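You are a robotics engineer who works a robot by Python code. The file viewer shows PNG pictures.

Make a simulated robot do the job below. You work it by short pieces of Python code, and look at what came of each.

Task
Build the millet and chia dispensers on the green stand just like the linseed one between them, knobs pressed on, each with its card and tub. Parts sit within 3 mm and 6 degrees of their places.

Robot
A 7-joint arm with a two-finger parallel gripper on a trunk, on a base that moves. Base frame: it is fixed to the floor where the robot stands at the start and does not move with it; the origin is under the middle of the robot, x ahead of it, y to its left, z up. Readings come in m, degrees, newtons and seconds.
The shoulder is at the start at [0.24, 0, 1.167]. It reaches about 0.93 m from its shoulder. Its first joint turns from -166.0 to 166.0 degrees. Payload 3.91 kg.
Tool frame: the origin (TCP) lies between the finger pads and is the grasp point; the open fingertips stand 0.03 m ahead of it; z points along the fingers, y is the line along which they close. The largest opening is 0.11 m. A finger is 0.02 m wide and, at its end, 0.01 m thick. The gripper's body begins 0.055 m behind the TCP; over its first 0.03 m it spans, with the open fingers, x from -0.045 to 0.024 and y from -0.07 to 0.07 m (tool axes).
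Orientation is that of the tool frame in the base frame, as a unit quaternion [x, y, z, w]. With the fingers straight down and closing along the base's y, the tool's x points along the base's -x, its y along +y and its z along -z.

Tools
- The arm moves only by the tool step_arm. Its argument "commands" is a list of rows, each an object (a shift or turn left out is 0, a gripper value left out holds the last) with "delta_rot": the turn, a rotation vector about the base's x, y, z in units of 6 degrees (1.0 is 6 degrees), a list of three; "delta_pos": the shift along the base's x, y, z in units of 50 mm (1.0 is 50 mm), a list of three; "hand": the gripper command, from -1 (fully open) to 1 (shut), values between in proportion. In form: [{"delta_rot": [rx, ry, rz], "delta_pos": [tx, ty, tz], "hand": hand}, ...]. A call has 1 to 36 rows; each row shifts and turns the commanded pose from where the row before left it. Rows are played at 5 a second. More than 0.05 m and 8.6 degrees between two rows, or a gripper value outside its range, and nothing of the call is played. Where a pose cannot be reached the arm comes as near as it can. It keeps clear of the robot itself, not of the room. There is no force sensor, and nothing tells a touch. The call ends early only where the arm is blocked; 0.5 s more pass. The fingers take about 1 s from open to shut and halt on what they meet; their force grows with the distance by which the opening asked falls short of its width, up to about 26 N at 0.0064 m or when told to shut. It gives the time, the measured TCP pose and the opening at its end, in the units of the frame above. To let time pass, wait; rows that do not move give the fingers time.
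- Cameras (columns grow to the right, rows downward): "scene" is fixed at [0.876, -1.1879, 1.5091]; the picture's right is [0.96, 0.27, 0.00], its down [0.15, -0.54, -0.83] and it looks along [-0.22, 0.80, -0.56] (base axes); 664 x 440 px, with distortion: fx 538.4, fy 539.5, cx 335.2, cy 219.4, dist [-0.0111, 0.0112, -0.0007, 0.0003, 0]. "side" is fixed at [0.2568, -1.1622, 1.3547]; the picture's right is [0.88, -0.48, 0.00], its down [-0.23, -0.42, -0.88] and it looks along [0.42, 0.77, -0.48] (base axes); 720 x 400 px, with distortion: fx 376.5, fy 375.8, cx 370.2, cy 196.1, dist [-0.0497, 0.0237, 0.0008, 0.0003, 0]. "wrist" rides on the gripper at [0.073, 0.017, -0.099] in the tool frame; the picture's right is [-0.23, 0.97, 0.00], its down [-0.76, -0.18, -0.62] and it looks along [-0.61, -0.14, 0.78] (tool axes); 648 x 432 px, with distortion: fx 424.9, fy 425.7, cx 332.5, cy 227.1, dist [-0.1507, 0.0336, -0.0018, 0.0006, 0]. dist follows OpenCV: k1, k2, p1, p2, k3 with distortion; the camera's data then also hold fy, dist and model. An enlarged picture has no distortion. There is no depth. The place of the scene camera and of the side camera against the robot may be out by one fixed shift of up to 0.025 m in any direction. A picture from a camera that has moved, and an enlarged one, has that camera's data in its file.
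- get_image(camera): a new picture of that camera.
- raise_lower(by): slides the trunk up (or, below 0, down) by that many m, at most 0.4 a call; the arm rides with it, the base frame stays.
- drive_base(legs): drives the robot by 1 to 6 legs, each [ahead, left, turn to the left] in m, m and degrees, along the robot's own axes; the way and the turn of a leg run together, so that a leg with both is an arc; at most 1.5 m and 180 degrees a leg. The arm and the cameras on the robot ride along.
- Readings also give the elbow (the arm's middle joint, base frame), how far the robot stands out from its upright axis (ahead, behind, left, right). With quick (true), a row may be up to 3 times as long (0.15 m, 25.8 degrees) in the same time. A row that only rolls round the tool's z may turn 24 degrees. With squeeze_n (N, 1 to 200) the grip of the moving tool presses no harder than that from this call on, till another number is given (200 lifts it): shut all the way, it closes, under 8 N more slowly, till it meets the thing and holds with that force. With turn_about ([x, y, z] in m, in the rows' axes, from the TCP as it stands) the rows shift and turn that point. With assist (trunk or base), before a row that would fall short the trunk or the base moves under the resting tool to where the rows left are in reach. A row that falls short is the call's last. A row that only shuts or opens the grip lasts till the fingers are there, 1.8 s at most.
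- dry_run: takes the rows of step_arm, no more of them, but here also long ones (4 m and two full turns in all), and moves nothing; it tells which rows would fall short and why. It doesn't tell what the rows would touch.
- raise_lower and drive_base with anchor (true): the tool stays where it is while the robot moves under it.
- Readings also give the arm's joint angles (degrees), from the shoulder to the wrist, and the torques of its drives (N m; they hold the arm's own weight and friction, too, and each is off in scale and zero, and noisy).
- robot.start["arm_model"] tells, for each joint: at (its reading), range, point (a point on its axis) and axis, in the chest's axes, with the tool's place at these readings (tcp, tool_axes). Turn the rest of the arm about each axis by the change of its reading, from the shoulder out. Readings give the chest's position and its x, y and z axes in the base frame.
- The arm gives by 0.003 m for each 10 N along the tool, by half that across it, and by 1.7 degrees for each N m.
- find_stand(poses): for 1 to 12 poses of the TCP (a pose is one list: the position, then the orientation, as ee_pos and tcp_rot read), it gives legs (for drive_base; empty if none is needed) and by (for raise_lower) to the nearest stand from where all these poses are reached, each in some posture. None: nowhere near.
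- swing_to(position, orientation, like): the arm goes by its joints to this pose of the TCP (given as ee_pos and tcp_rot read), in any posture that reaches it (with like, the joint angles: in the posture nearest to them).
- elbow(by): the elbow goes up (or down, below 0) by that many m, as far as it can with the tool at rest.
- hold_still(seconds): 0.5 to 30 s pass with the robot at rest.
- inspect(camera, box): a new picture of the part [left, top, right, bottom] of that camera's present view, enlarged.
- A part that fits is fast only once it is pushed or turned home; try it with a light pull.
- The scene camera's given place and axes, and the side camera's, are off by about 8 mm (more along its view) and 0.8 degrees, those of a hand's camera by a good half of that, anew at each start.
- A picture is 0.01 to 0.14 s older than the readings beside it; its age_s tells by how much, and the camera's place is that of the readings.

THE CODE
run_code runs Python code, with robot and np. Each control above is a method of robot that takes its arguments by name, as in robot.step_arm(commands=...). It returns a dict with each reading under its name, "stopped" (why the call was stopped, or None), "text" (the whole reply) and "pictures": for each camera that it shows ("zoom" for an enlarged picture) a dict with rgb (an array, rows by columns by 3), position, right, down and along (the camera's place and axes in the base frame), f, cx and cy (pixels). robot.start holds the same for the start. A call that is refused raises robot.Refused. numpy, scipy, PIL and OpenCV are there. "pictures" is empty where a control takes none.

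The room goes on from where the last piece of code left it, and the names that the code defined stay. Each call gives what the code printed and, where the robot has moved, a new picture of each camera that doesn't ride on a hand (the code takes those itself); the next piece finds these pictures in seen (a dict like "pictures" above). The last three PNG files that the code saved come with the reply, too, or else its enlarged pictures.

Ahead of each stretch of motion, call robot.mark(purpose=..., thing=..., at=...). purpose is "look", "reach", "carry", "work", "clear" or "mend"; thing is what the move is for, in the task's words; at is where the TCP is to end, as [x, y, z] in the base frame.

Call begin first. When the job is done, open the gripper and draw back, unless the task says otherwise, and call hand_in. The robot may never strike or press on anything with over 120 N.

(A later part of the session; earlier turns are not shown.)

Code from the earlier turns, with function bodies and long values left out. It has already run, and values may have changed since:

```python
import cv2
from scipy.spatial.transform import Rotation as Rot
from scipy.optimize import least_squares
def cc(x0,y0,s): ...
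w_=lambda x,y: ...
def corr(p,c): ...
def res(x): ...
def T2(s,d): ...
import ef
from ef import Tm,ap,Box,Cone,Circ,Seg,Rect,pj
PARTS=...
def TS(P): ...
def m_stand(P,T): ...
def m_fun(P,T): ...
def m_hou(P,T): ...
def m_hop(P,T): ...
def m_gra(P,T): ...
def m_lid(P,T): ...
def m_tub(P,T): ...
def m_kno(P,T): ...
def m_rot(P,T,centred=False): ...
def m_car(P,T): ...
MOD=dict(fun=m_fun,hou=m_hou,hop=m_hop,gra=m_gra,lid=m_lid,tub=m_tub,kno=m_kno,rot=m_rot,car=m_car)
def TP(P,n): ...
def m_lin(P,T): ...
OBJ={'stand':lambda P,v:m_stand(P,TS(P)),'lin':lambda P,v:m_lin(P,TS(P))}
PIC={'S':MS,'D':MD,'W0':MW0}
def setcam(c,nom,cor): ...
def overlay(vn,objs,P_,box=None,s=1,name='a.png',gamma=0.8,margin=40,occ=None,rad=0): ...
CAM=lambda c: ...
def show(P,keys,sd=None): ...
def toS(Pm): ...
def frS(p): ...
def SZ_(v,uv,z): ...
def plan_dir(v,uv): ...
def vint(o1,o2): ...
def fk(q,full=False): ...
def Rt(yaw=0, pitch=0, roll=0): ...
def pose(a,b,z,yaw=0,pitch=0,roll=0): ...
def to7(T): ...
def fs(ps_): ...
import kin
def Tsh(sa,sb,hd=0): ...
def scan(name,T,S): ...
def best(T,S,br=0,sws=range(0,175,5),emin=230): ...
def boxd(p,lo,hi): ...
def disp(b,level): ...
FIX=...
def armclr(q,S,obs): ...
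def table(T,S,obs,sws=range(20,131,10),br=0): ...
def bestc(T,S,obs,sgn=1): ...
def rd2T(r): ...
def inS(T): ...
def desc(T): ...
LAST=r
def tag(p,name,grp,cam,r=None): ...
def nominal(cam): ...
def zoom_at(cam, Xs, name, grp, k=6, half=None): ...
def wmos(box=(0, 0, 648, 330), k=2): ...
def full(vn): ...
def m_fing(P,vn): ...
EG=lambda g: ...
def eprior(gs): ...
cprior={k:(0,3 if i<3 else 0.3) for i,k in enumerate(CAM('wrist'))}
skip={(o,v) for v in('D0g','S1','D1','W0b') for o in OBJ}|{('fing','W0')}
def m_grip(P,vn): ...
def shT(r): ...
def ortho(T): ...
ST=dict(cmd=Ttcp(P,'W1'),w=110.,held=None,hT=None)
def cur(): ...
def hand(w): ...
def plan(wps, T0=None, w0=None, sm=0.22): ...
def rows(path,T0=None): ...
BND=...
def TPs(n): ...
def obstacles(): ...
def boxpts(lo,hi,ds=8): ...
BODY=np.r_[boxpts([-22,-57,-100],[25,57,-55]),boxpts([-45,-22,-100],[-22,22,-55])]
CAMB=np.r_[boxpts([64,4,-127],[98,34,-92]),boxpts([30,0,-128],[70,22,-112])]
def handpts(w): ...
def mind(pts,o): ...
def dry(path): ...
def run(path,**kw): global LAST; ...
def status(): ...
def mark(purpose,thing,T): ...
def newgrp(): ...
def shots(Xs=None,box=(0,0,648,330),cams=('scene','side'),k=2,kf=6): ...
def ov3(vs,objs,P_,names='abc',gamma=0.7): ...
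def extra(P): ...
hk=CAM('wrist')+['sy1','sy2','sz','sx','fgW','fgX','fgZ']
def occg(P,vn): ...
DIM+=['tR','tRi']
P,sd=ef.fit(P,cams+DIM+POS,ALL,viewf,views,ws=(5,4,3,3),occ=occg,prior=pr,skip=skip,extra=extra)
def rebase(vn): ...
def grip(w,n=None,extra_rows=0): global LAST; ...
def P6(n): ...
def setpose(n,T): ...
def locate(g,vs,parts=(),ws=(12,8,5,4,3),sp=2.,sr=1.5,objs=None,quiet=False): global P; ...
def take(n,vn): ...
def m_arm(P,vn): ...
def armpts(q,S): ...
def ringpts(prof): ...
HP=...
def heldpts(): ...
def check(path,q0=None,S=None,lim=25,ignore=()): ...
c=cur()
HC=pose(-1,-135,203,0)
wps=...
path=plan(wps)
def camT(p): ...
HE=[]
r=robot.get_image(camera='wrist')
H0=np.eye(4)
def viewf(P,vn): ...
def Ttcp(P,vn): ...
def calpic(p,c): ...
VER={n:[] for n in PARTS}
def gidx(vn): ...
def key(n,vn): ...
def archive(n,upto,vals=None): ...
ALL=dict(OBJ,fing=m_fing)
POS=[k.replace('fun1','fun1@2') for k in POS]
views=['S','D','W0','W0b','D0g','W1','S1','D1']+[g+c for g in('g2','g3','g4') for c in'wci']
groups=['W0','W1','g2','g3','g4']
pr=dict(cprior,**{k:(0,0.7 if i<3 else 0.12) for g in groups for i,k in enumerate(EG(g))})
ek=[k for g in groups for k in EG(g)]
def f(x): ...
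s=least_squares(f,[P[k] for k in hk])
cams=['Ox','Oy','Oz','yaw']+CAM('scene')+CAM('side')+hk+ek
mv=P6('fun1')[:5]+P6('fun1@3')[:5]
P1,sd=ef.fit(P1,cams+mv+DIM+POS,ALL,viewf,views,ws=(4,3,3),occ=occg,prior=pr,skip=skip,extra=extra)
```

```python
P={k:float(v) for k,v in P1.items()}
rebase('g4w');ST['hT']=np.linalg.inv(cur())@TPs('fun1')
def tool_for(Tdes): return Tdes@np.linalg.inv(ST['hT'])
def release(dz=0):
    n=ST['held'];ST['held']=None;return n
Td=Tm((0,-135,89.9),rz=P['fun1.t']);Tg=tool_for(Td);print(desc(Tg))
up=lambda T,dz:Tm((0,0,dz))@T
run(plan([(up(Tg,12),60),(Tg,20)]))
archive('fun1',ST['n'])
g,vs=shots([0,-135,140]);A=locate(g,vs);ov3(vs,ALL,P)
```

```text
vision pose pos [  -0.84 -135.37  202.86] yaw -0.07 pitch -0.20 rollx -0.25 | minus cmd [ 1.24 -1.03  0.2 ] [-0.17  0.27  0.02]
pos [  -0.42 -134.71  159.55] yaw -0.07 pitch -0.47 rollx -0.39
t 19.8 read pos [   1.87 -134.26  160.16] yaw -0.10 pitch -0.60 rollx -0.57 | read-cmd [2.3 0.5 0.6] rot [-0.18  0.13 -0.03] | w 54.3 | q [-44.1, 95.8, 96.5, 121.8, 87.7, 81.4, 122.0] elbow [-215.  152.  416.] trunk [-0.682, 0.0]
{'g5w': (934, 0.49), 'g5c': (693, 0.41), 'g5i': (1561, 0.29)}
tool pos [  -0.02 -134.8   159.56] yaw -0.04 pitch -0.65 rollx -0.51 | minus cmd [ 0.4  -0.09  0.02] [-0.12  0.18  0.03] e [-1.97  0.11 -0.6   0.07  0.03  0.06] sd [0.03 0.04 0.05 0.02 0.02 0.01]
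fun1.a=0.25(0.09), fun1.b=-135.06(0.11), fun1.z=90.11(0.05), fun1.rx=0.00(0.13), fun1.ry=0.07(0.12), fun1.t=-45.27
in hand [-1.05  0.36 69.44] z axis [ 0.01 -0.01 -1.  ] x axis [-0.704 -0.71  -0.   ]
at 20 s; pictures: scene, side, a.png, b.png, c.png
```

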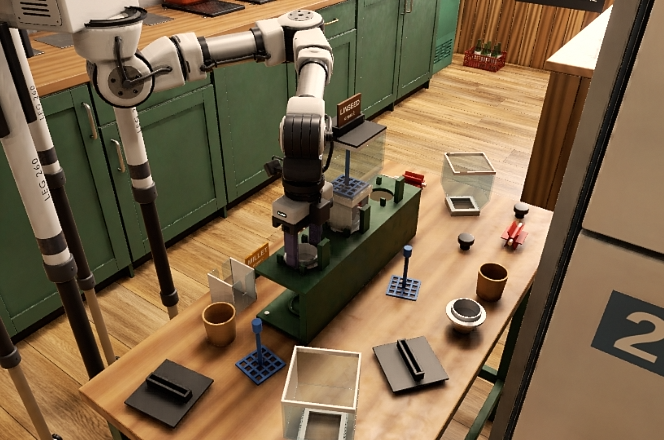

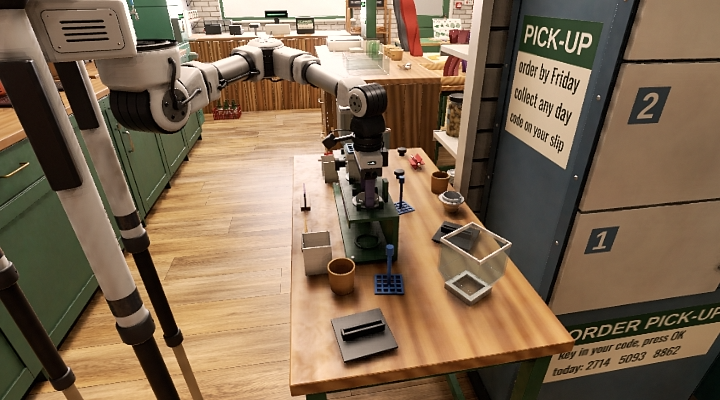

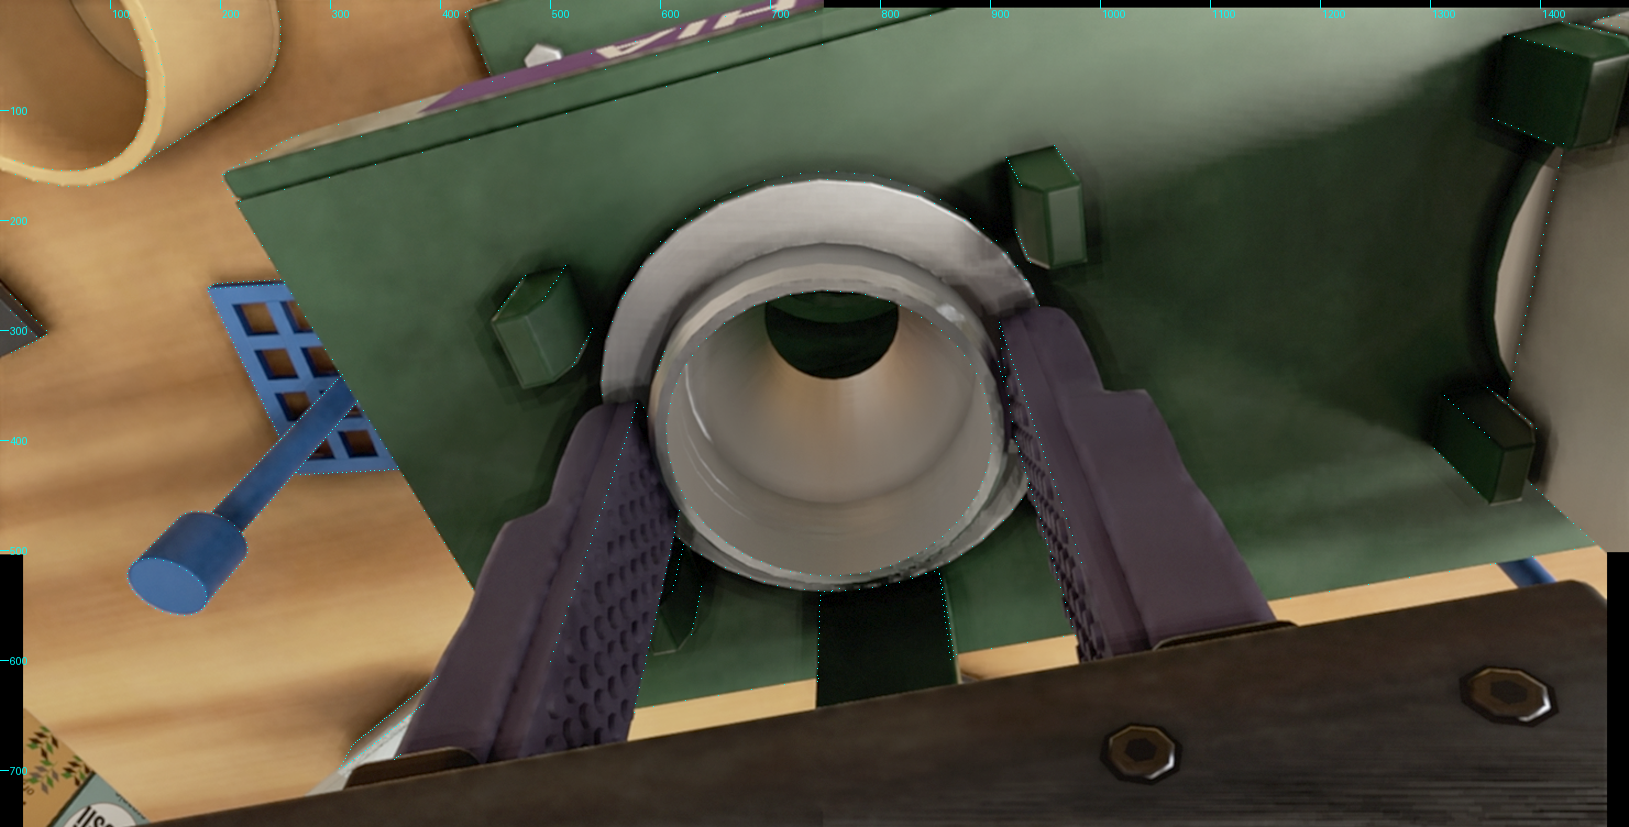

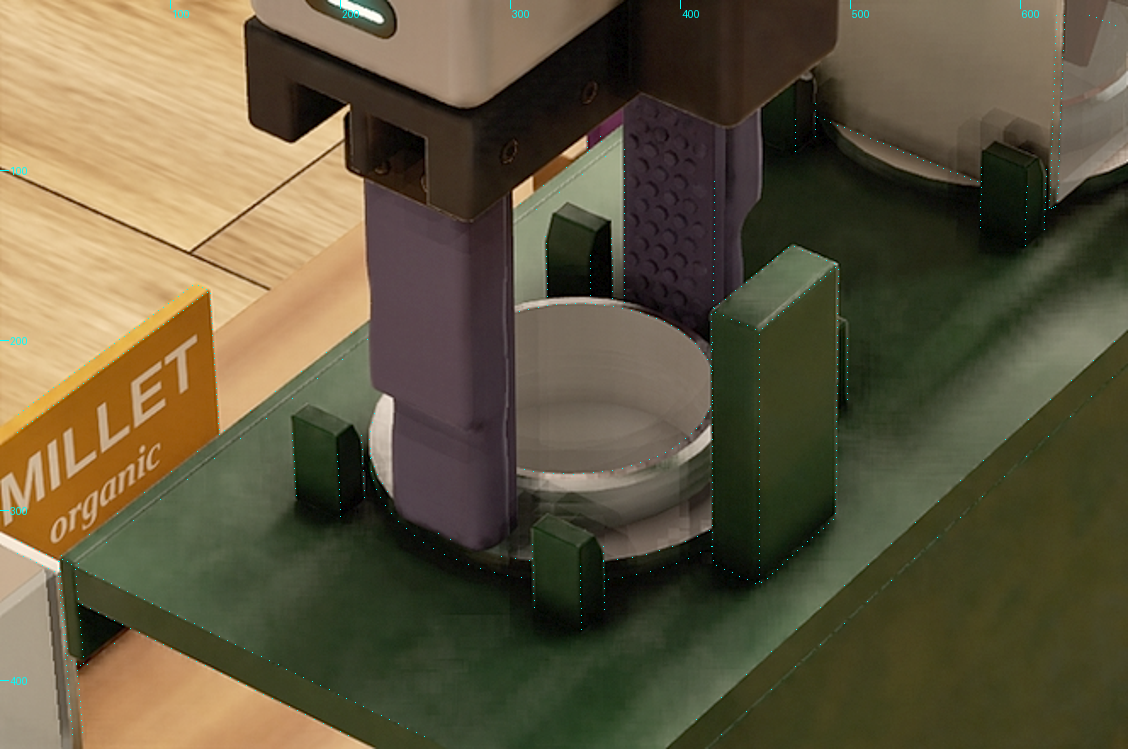

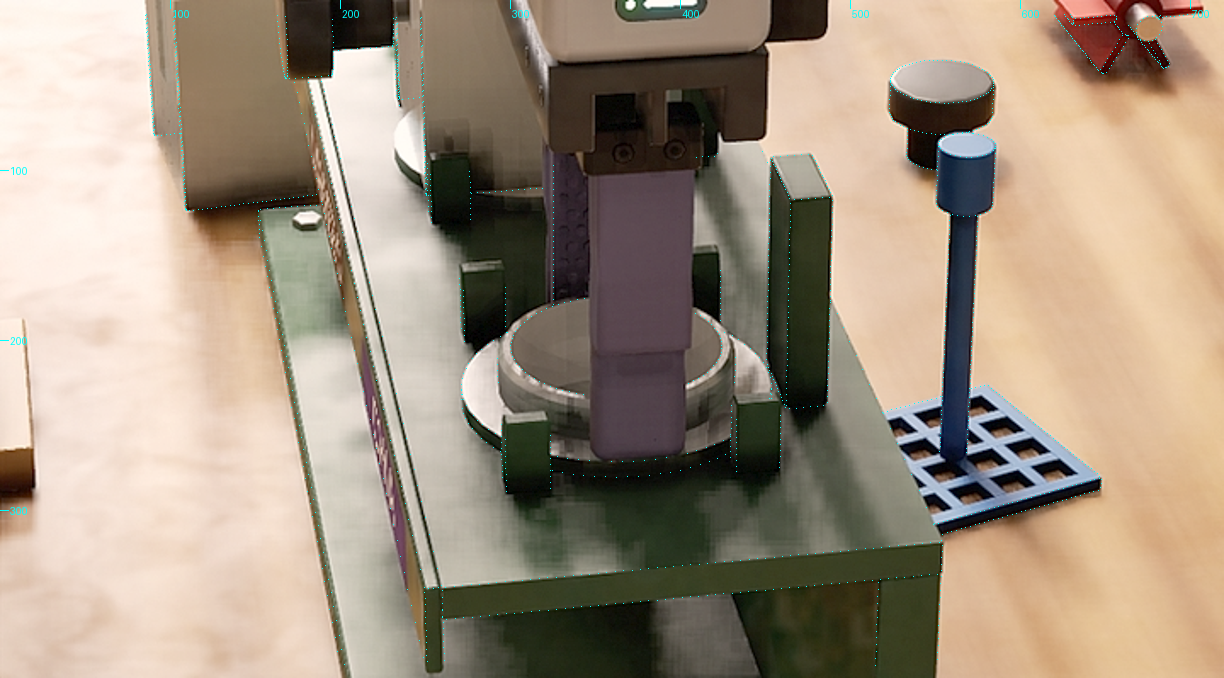

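```python
def letgo(w,thing,to):
    mark('clear',thing,to);ST['held']=None;grip(w)
c=cur();ST['held']=None
G=pose(P['hou1.a'],P['hou1.b'],80,P['hou1.t'])
wps=[(pose(c[0,3],c[1,3],205,0),120,70),(pose(-95,-190,205,0),180,80),(up(G,75),160,80),(up(G,38),120,80)]
path=plan(wps,w0=68);q=check(path,lim=22);check(plan([(G,60)],path[-1][0],80),q,lim=22)
if dry(path):
    letgo(68,'funnel',wps[0][0]);mark('reach','housing for the chia dispenser',G);run(path)
    g,vs=shots([-126,-197,70]);A=locate(g,vs,['hou1']);ov3(vs,ALL,P)
```

```text
rows 13 | near: fing-fun1 -3@0, fing-stand 5@0, fing-pegs 9@2, arm-lin 9@0, fing-hou1 16@12 | q_end [-42.  95. 104. 143.  98.  78.  98.] elbow [-207.  145.  406.] margins [119.  24.  43.   3.  66.  31.  50.] err 0.0
rows 8 | near: fing-hou1 9@4, fing-tub1 11@7, fing-carM 17@5 | q_end [-41.  92. 111. 142. 105.  76.  97.] elbow [-202.  142.  384.] margins [122.  29.  36.   4.  59.  38.  74.] err 0.0
dry: every row is in reach
t 20.6 read pos [   1.87 -134.26  160.06] yaw -0.10 pitch -0.51 rollx -0.43 | read-cmd [2.3 0.5 0.5] rot [-0.05  0.03 -0.03] | w 68.2 | q [-44.0, 95.8, 96.5, 121.8, 87.8, 81.4, 122.0] elbow [-215.  152.  416.] trunk [-0.682, 0.0]
t 23.5 read pos [-125.53 -198.57  119.46] yaw 0.01 pitch -0.21 rollx -0.15 | read-cmd [ 0.5 -1.3  1.5] rot [-0.15  0.21  0.23] | w 79.4 | q [-42.1, 95.3, 104.6, 143.4, 98.4, 76.9, 97.6] elbow [-206.  146.  409.] trunk [-0.682, 0.0]
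{'g6w': (1431, 0.47), 'g6c': (699, 0.32), 'g6i': (808, 0.35)}
tool pos [-126.   -197.47  118.26] yaw 0.07 pitch -0.15 rollx -0.24 | minus cmd [ 0.01 -0.19  0.26] [-0.24  0.15  0.29] e [-0.09  1.19 -1.2  -0.1  -0.03  0.06] sd [0.05 0.05 0.07 0.02 0.03 0.01]
hou1.a=-126.10(0.06), hou1.b=-197.36(0.04), hou1.z=0.01(0.05), hou1.rx=-0.12(0.04), hou1.ry=-0.04(0.06), hou1.t=-0.19(0.04)
at 24 s; pictures: scene, side, a.png, b.png, c.png
```

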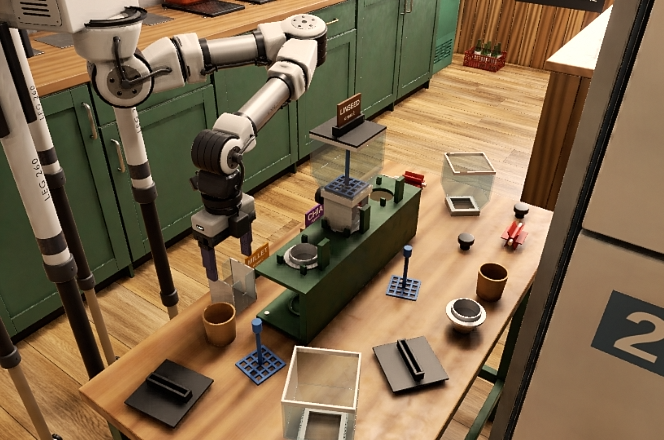

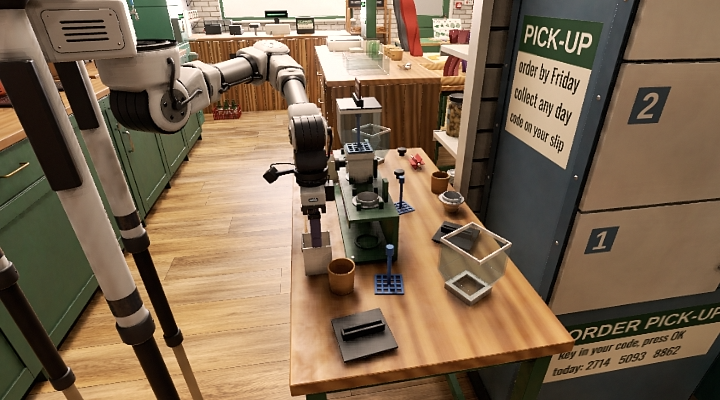

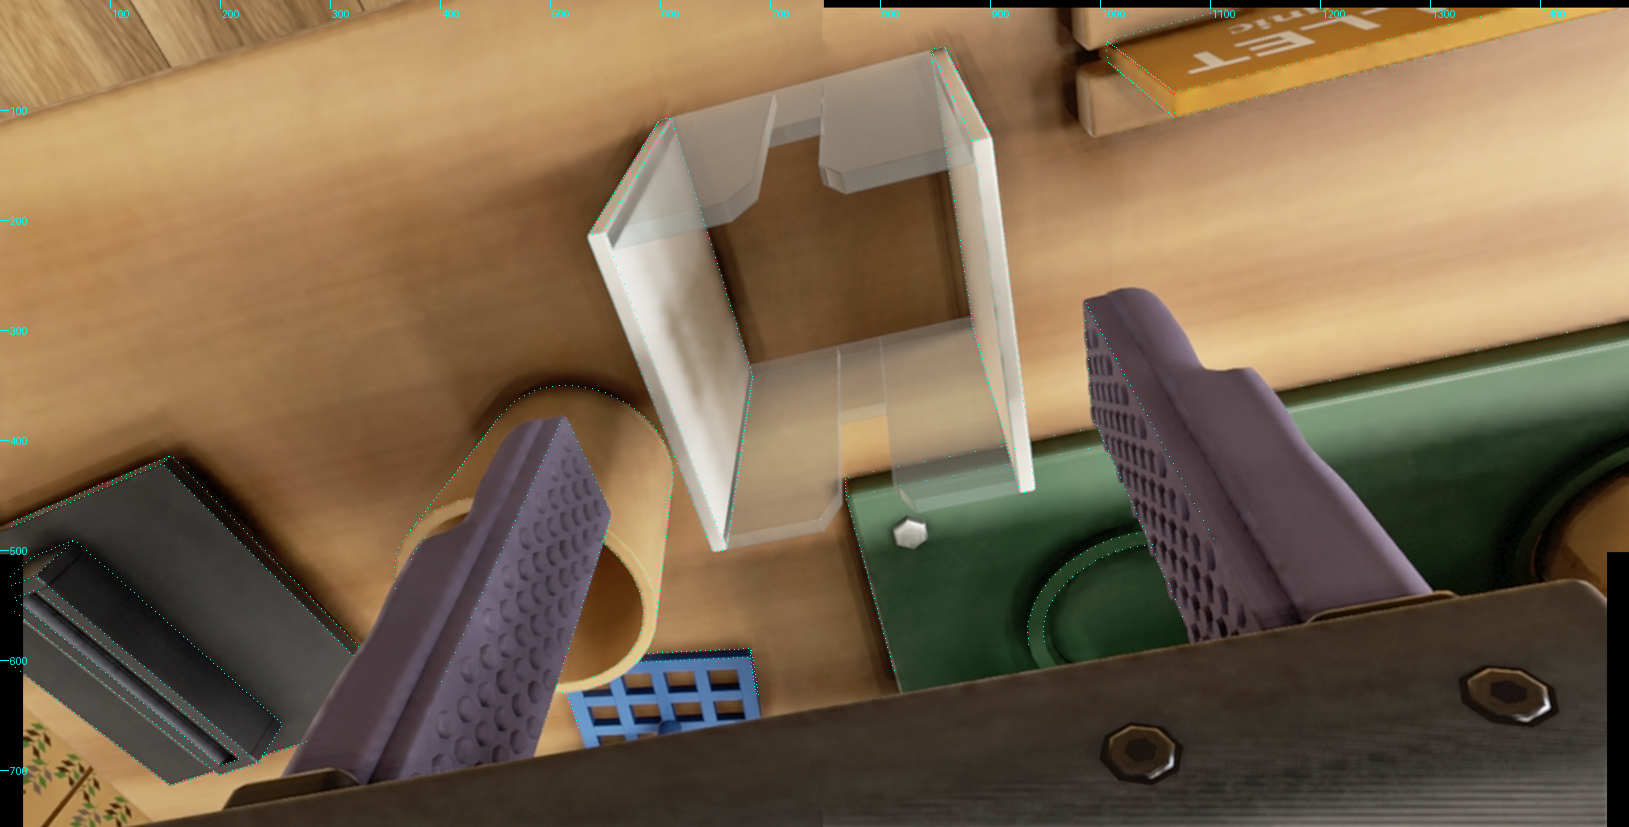

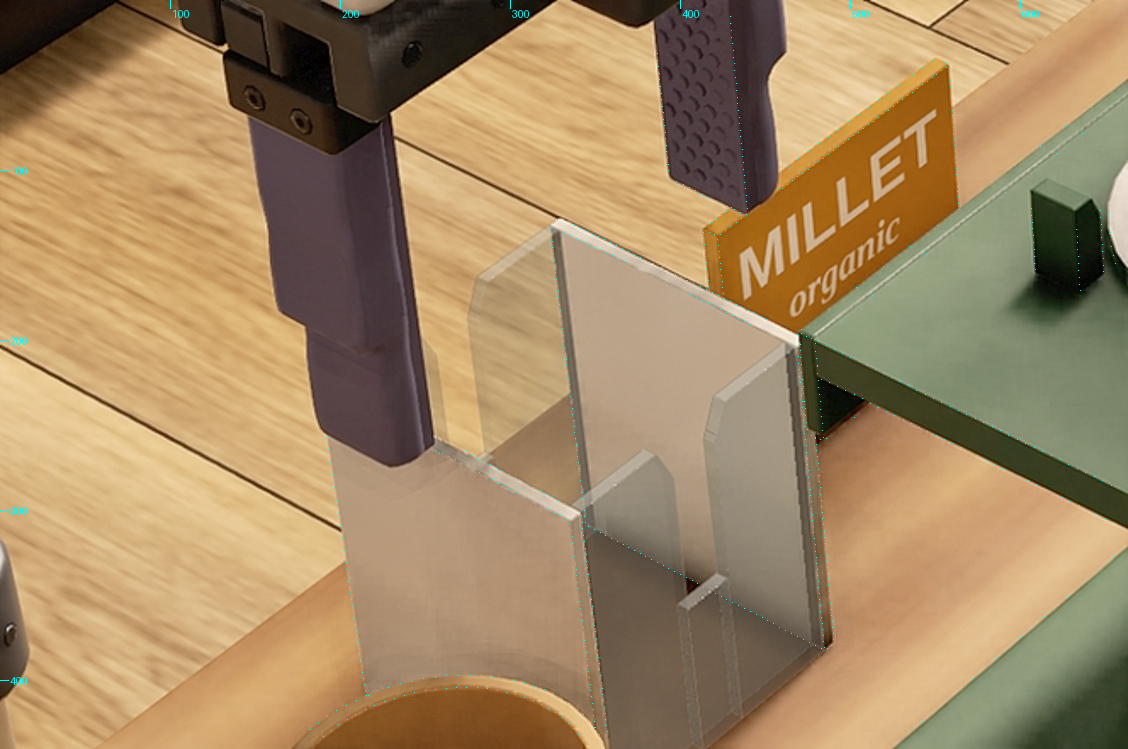

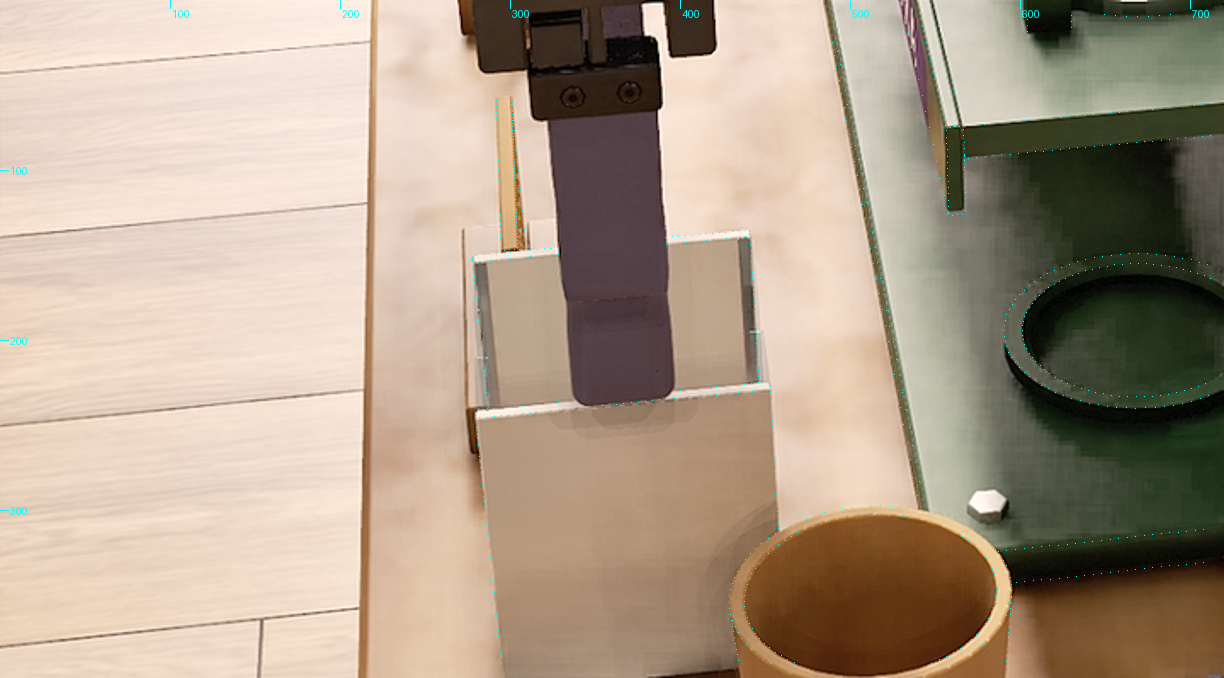

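```python
def onplane(vn,uv,T,ax,val):
    v=viewf(P,vn);d=v['A']@np.array([(uv[0]-v['cx'])/v['f'],(uv[1]-v['cy'])/v['f'],1]);Ti=np.linalg.inv(T);o=ap(Ti,v['C']);d=Ti[:3,:3]@d;return np.round(o+d*(val-o[ax])/d[ax],1)
Th=TP(P,'hou1');k=cc(0,0,1.1)
print('rear slot',[onplane('g6w',k(*uv),Th,0,31.2) for uv in[(839,424),(887,416),(824,531),(918,513)]],'front',[onplane('g6w',k(*uv),Th,0,-28) for uv in[(772,148),(820,136),(731,223),(848,193)]],[onplane('g6w',k(*uv),Th,2,75) for uv in[(731,223),(848,193),(824,531),(918,513)]])
rebase('g6w')
G=pose(P['hou1.a'],P['hou1.b'],80,P['hou1.t'])
def grasp(n,w=0,force=15):
    archive(n,ST['n']);grip(w,force);ST['held']=n;ST['hT']=np.linalg.inv(cur())@TPs(n);ST['gw']=LAST['grip_width']*1000
run(plan([(G,60,76)]));grasp('hou1')
Td=Tm((P['fun1.a'],P['fun1.b'],128.8));Tg=tool_for(Td)
wps=[(up(G,90),150),(pose(-100,-185,238),180),(pose(-30,-143,243),160),(Tm((-1,0,28))@Tg,100),(up(Tg,19),40)]
path=plan(wps);q=check(path,lim=22)
if dry(path):
    mark('carry','housing onto the chia funnel',Tg);run(path)
    g,vs=shots([0,-135,165]);A=locate(g,vs,['fun1']);ov3(vs,ALL,P)
```

```text
rear slot [array([31.2, -5.8, 34.8]), array([31.2,  5.1, 35.7]), array([31.2, -8.9, 74.9]), array([31.2,  9.3, 74.9])] front [array([-28. ,  -4.7,  35. ]), array([-28. ,   4.4,  35.1]), array([-28. ,  -9.1,  74.8]), array([-28. ,   9.2,  73.9])] [array([-28.1,  -9. ,  75. ]), array([-28.3,   9.3,  75. ]), array([31.1, -8.9, 75. ]), array([31.1,  9.3, 75. ])]
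vision pose pos [-126.   -197.47  118.26] yaw 0.07 pitch -0.15 rollx -0.24 | minus cmd [ 0.01 -0.19  0.26] [-0.18  0.22  0.29]
t 25.3 read pos [-124.9  -197.93   79.26] yaw -0.57 pitch 0.21 rollx 0.15 | read-cmd [ 1.2 -0.6 -0.7] rot [ 0.15 -0.21 -0.38] | w 76.3 | q [-40.6, 92.8, 111.4, 141.7, 105.6, 74.9, 96.9] elbow [-200.  141.  391.] trunk [-0.682, 0.0]
t 26.7 read pos [-125.09 -198.     79.26] yaw -0.57 pitch 0.21 rollx 0.15 | read-cmd [ 1.  -0.6 -0.7] rot [ 0.15 -0.21 -0.38] | w 62.0 | q [-40.6, 92.7, 111.5, 141.7, 105.7, 74.8, 96.9] elbow [-200.  141.  391.] trunk [-0.682, 0.0]
rows 15 | near: held-table 1@0, held-pegs 4@14, held-posts 7@14, held-fun1 9@14, fing-tub1 17@0, held-stand 21@7 | q_end [-45. 101.  88. 122.  80.  86. 123.] elbow [-223.  148.  452.] margins [117.  21.  36.   3.  59.  29.  49.] err 0.0
dry: every row is in reach
t 29.9 read pos [   1.67 -136.13  226.66] yaw -0.57 pitch 0.21 rollx 0.15 | read-cmd [ 1.4 -0.9 -1.1] rot [ 0.04 -0.25 -0.57] | w 62.2 | q [-44.7, 100.7, 88.7, 121.7, 80.5, 85.6, 122.9] elbow [-220.  148.  458.] trunk [-0.682, 0.0]
{'g7w': (1968, 0.46), 'g7c': (868, 0.36), 'g7i': (2386, 0.3)}
tool pos [   1.17 -135.63  226.9 ] yaw -0.50 pitch 0.15 rollx 0.16 | minus cmd [ 0.87 -0.41 -0.89] [ 0.04 -0.2  -0.5 ] e [-0.31  0.63  0.24  0.03  0.05  0.07] sd [0.03 0.04 0.04 0.01 0.01 0.01]
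fun1.a=0.32(0.12), fun1.b=-135.01(0.13), fun1.z=90.06(0.07), fun1.rx=0.15(0.16), fun1.ry=-0.03(0.16), fun1.t=-45.27
hou1.a=0.92(0.04), hou1.b=-135.53(0.04), hou1.z=146.62(0.04), hou1.rx=0.01(0.03), hou1.ry=0.01(0.05), hou1.t=-0.21(0.03)
in hand [ 0.47 -0.13 80.28] z axis [-0.003  0.003 -1.   ] x axis [-1.     0.005  0.003]
at 30 s; pictures: scene, side, a.png, b.png, c.png
```

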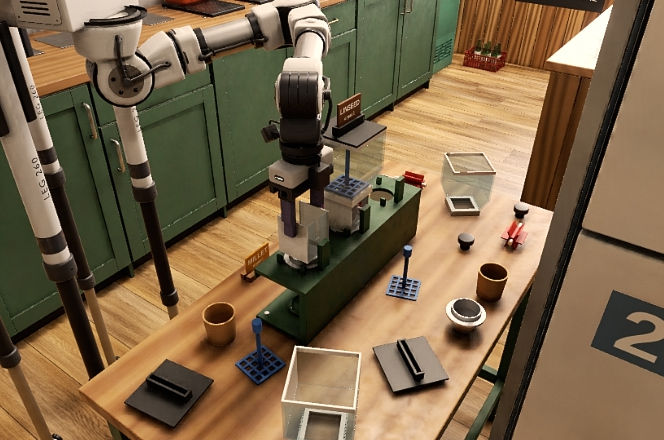

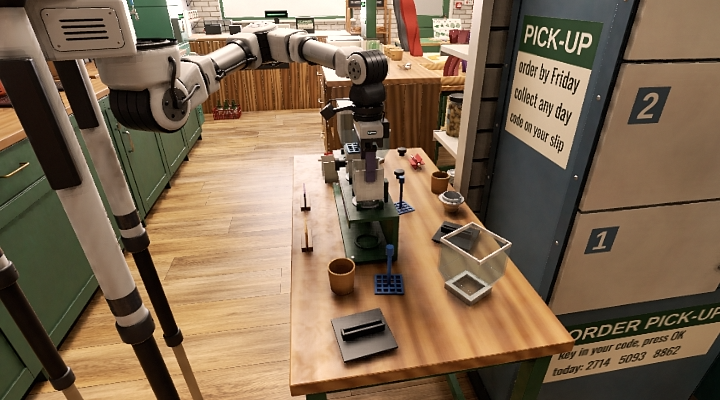

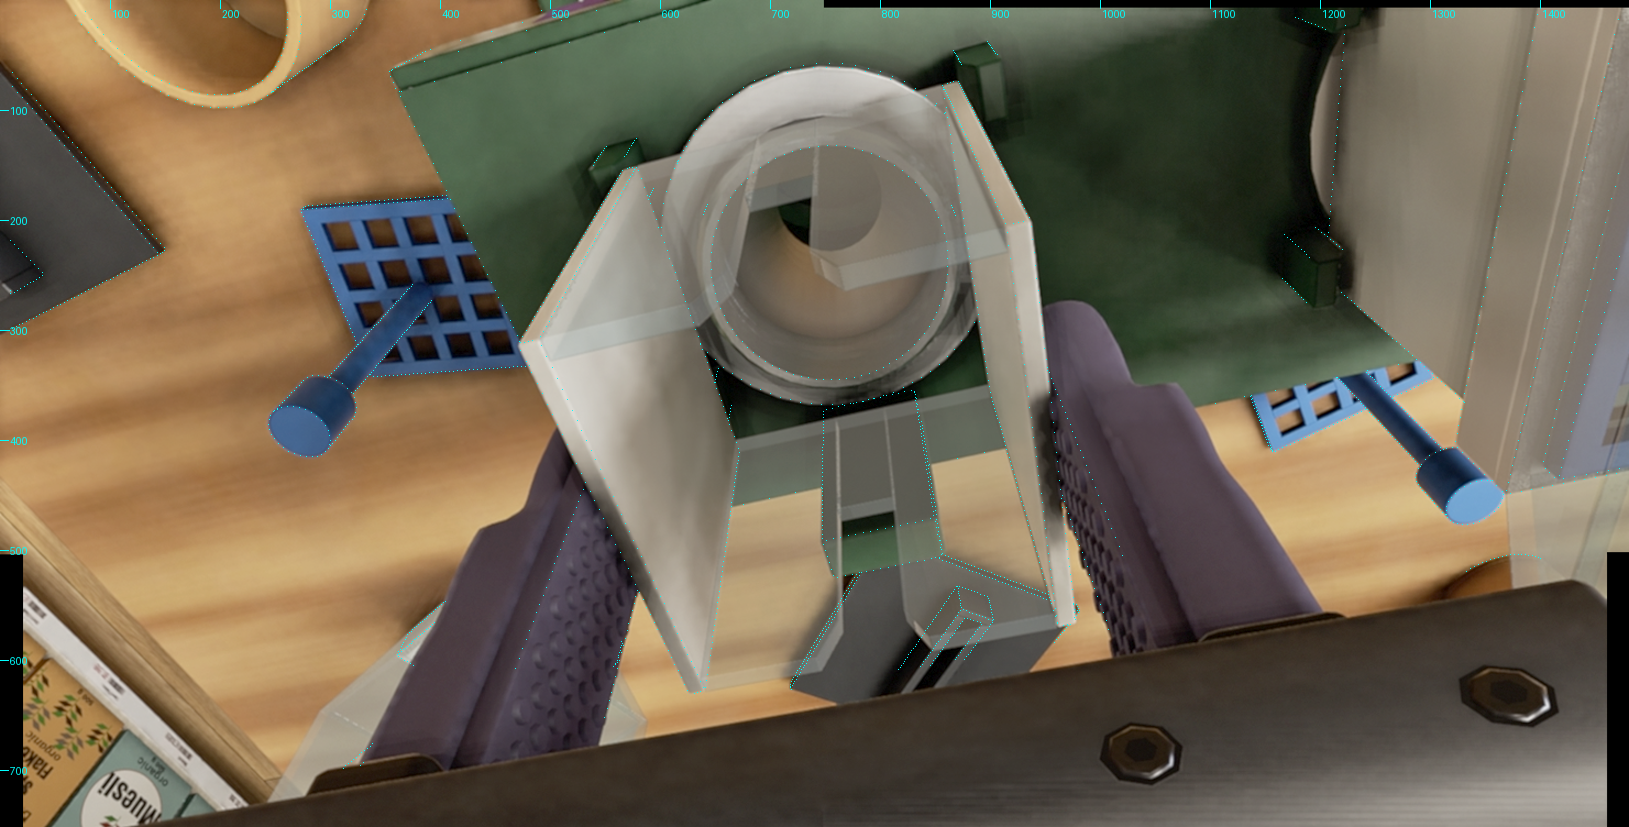

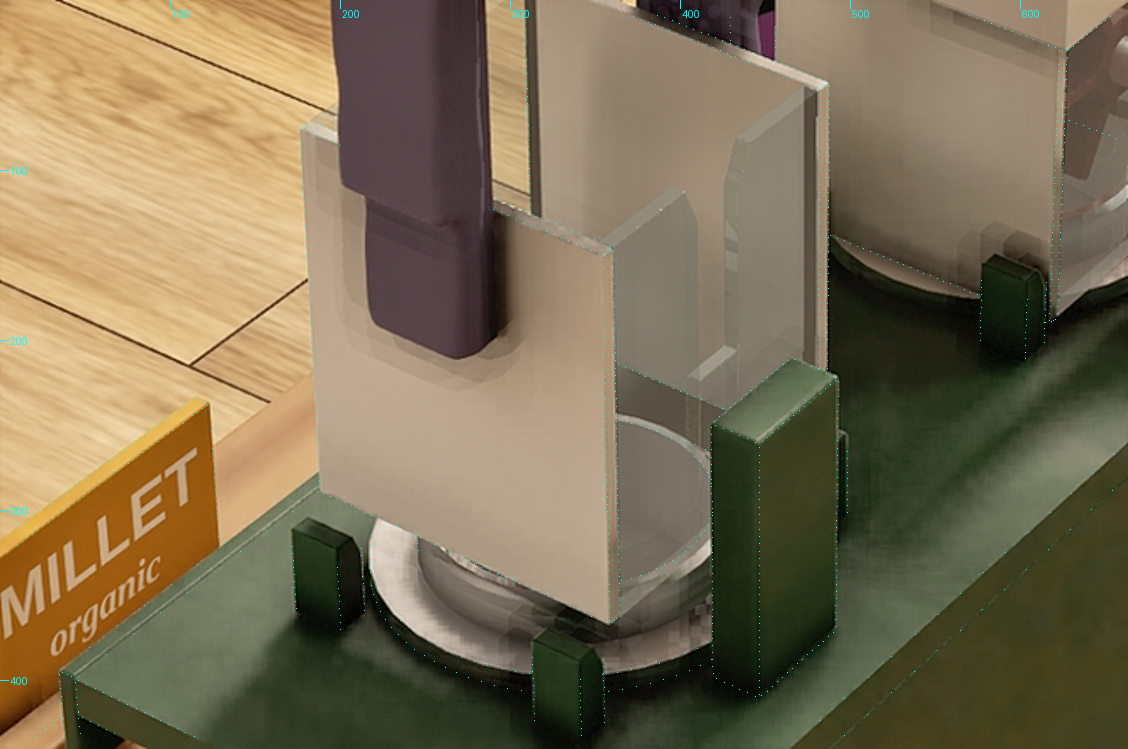

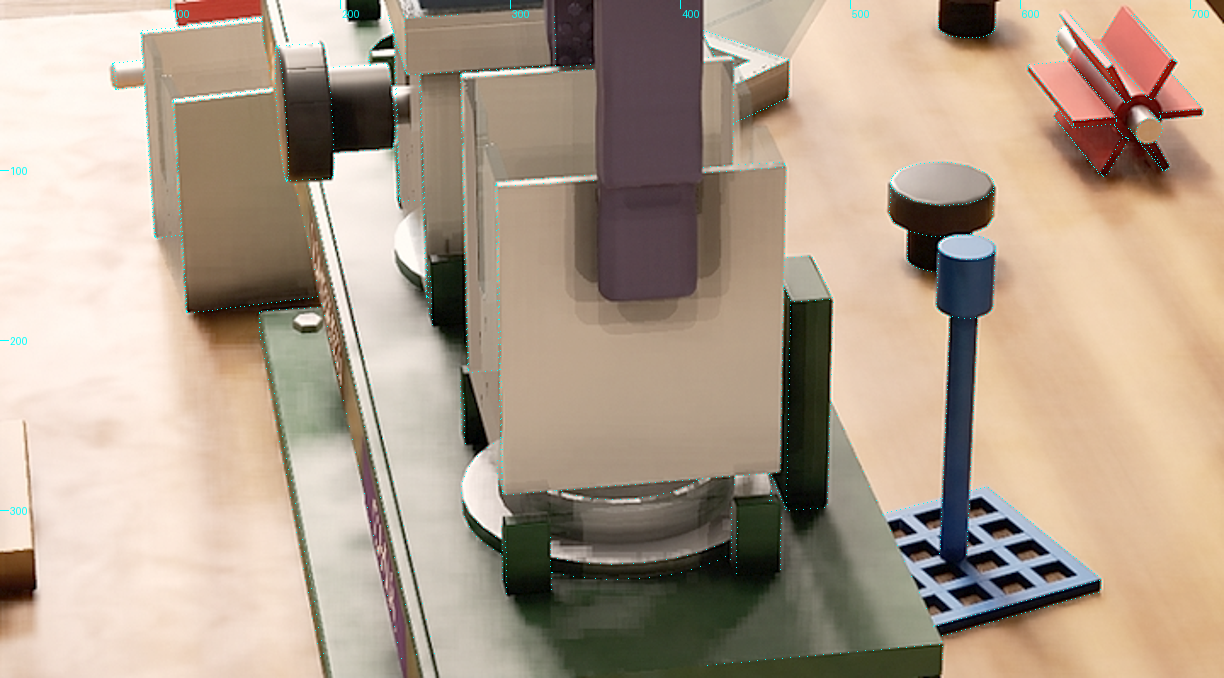

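```python
rebase('g7w')
Td=Tm((0.2,-135.0,128.7));Tg=tool_for(Td)
run(plan([(up(Tg,14),12),(Tg,20)]))
archive('hou1',ST['n'])
g,vs=shots([0,-135,160]);A=locate(g,vs,['fun1']);ov3(vs,ALL,P)
```

```text
vision pose pos [   1.17 -135.63  226.9 ] yaw -0.50 pitch 0.15 rollx 0.16 | minus cmd [ 0.87 -0.41 -0.89] [-0.02 -0.2  -0.5 ]
t 32.0 read pos [  -0.11 -135.57  209.26] yaw 0.01 pitch 0.04 rollx 0.47 | read-cmd [-0.5 -0.5  0.3] rot [0.32 0.12 0.31] | w 62.2 | q [-44.3, 99.7, 90.9, 122.0, 82.4, 84.6, 121.9] elbow [-219.  147.  448.] trunk [-0.682, 0.0]
{'g8w': (1720, 0.5), 'g8c': (841, 0.33), 'g8i': (2219, 0.32)}
tool pos [   0.13 -135.56  209.48] yaw 0.02 pitch -0.15 rollx 0.53 | minus cmd [-0.31 -0.48  0.5 ] [0.38 0.31 0.31] e [ 0.23 -0.07  0.22  0.12  0.16  0.01] sd [0.03 0.04 0.04 0.01 0.01 0.01]
fun1.a=0.27(0.14), fun1.b=-134.84(0.17), fun1.z=89.95(0.09), fun1.rx=0.33(0.18), fun1.ry=0.02(0.19), fun1.t=-45.27
hou1.a=-0.49(0.05), hou1.b=-134.95(0.04), hou1.z=129.22(0.04), hou1.rx=0.42(0.04), hou1.ry=0.24(0.05), hou1.t=0.23(0.03)
in hand [ 0.42 -0.13 80.26] z axis [-0.002  0.002 -1.   ] x axis [-1.     0.004  0.002]
at 32 s; pictures: scene, side, a.png, b.png, c.png
```

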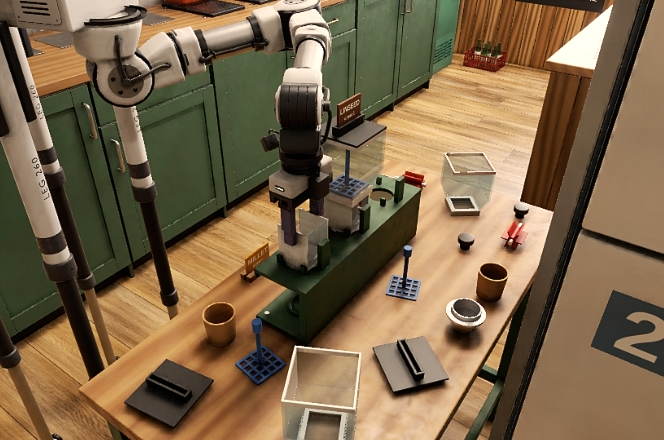

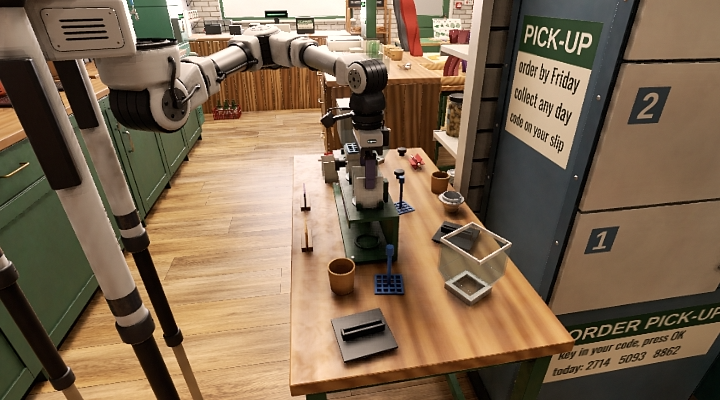

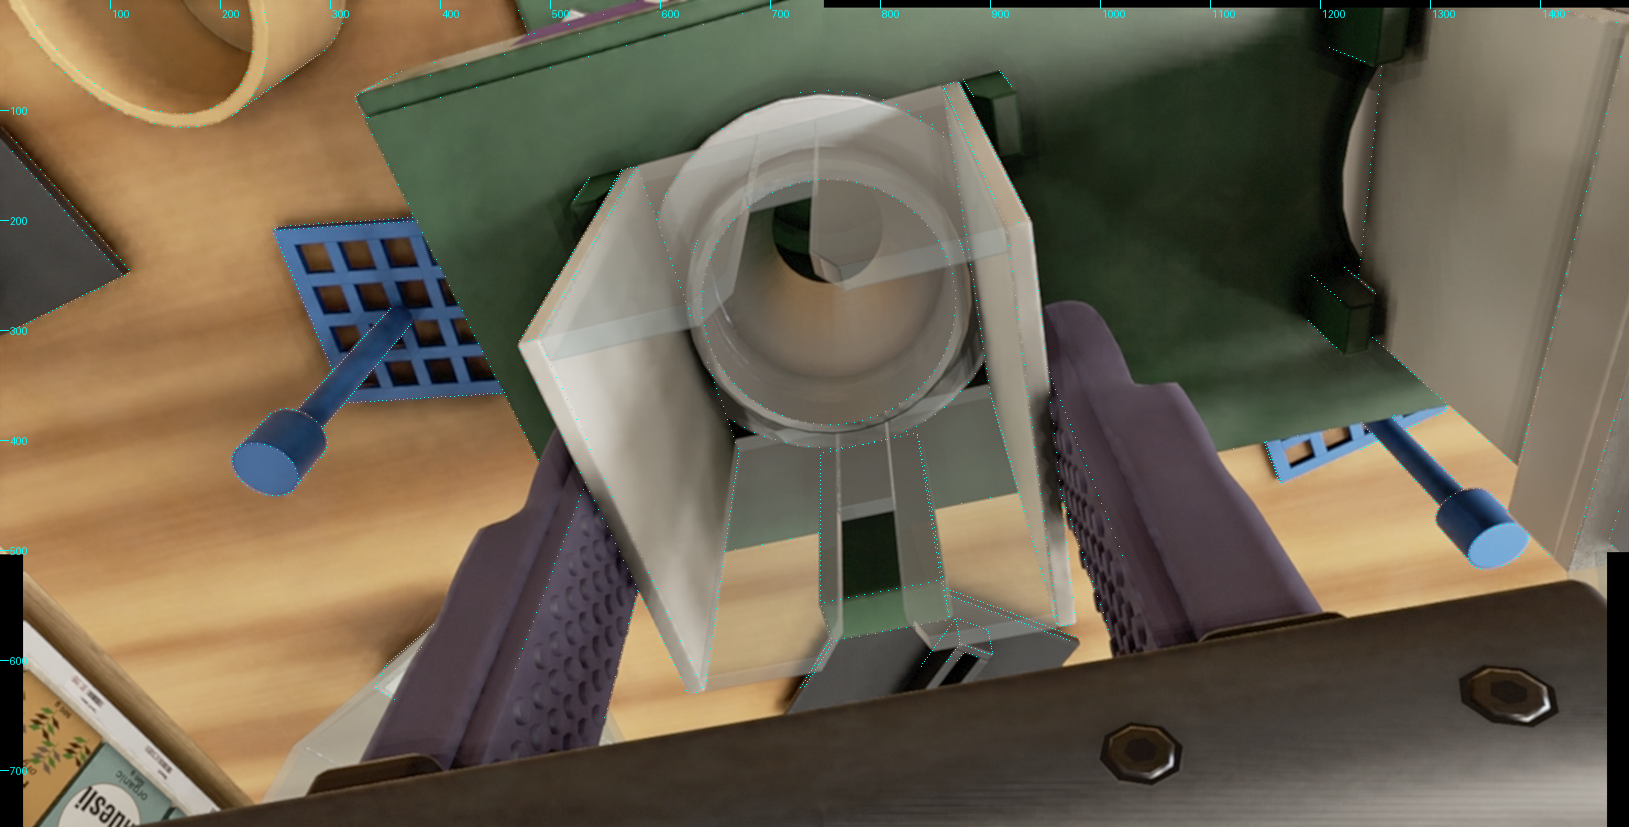

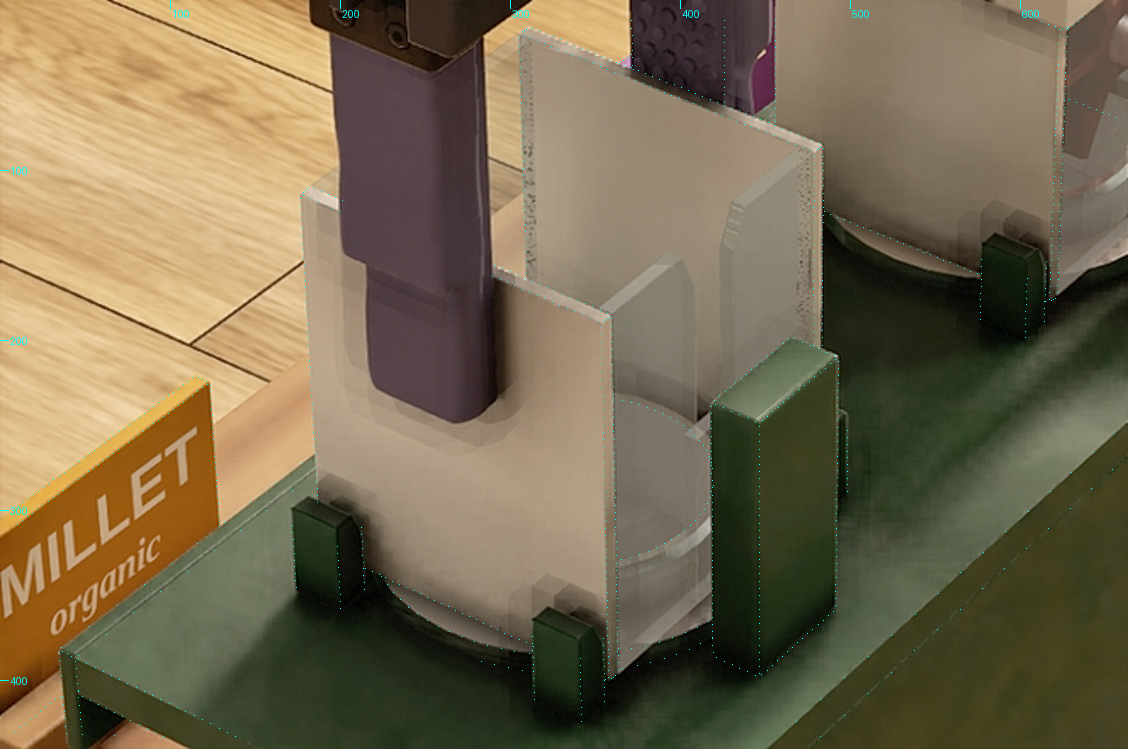

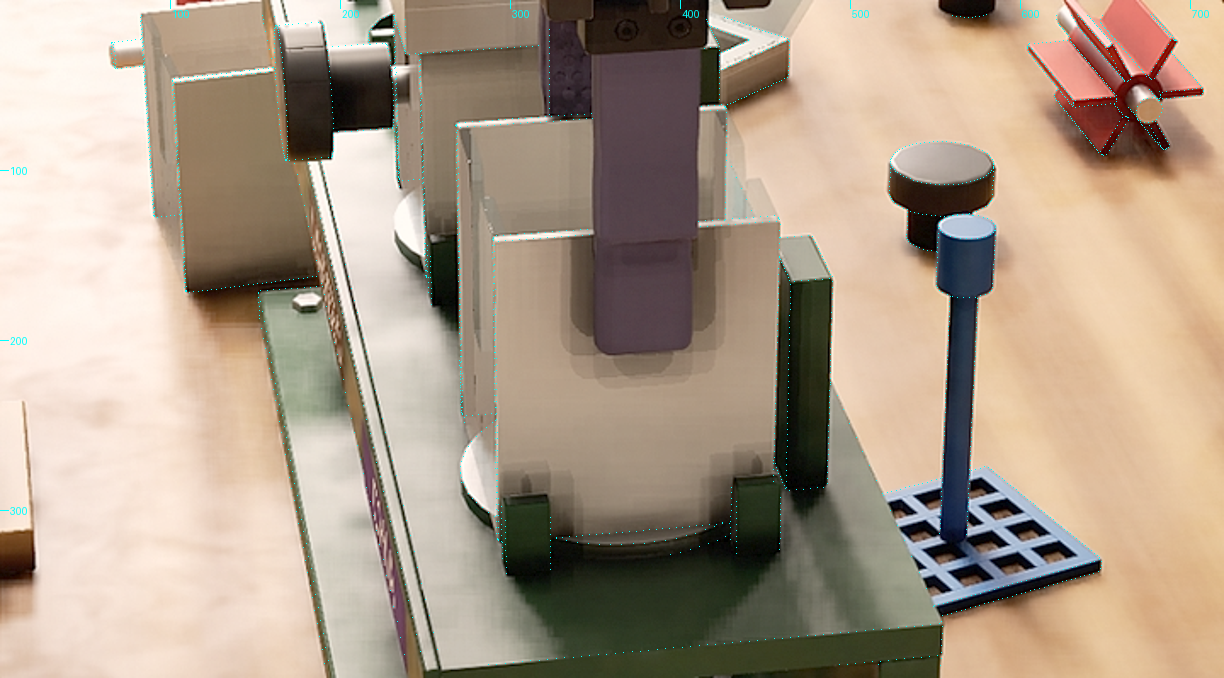

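```python
Tt=Ttcp(P,'g6w');h=PIC['g6w']['w']/2
print([onplane('g6w',k(*uv),Tt,0,9.8)-[0,h,0] for uv in[(1085,300),(1130,289),(1160,303),(1180,335),(1198,368),(1252,369),(1300,450),(1360,515),(1430,590)]])
print([onplane('g6w',k(*uv),Tt,0,9.8)+[0,h,0] for uv in[(565,417),(530,420),(508,438),(468,518),(420,542),(380,610),(282,774)]])
c=cur();hT_=ST['hT'];ST['held']=None
G=TPs('rot1')@pose(-2,0,65.5)
wps=[(pose(c[0,3],c[1,3],255,0),120,76),(pose(-140,-100,262,0),200,66),(pose(-150,80,250,8),220,55),(pose(-70,340,190,6),220,44),(up(G,45),200,40),(up(G,12),90,38),(G,30,38)]
path=plan(wps,w0=76);q=check(path,lim=25);dry(path)
G2=TPs('rot1')@pose(-2,0,65.5,180)
print(table(G,inS(shT(LAST)),FIX,range(40,121,10)));print(table(G2,inS(shT(LAST)),FIX,range(40,121,10)))
```

```text
[array([ 9.8,  1. , 29.2]), array([ 9.8,  7.5, 29.5]), array([ 9.8,  9.9, 23. ]), array([ 9.8,  9.7, 12.6]), array([9.8, 9.2, 3.3]), array([ 9.8, 14.6,  0.4]), array([  9.8,  13.2, -17.7]), array([  9.8,  14. , -29.8]), array([  9.8,  14.9, -41.1])]
[array([ 9.8, -0.4, 28.9]), array([ 9.8, -6.8, 30.6]), array([ 9.8, -9.2, 26. ]), array([ 9.8, -8.7,  4.2]), array([  9.8, -14.6,   0.5]), array([  9.8, -14.6, -13.6]), array([  9.8, -15. , -39.1])]
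rows 27 | near: fing-rot1 -5@25, fing-hou1 4@3, body-lin 11@5, fing-lin 18@5 | q_end [-75.  92.  88.  82.  89.  92. 171.] elbow [-399.  208.  401.] margins [75. 21. 56.  4. 75. 22.  1.] err 176.9
dry: would fall short: row 17, 18, 19, 20, 21, 23 (row 17: joint 7 at its end (1 is at the shoulder); short by 0.044 m and 1.0 degrees; another posture of the arm reaches the last pose; with assist the robot looks for a place from which the rows are in reach)
d661 40:m7(j3)c185 50:m16(j3)c185 60:m14(j7)c185 70:m13(j7)c185 80:m12(j7)c185 90:m12(j7)c185 100:m13(j7)c185 110:m14(j7)c185 120:m16(j7)c185
d661 40:m7(j3)c185 50:m16(j3)c185 60:m25(j3)c185 70:m33(j2)c185 80:m37(j2)c185 90:m33(j6)c185 100:m28(j6)c185 110:m24(j6)c185 120:m19(j6)c185
at 32 s; pictures: scene, side
```

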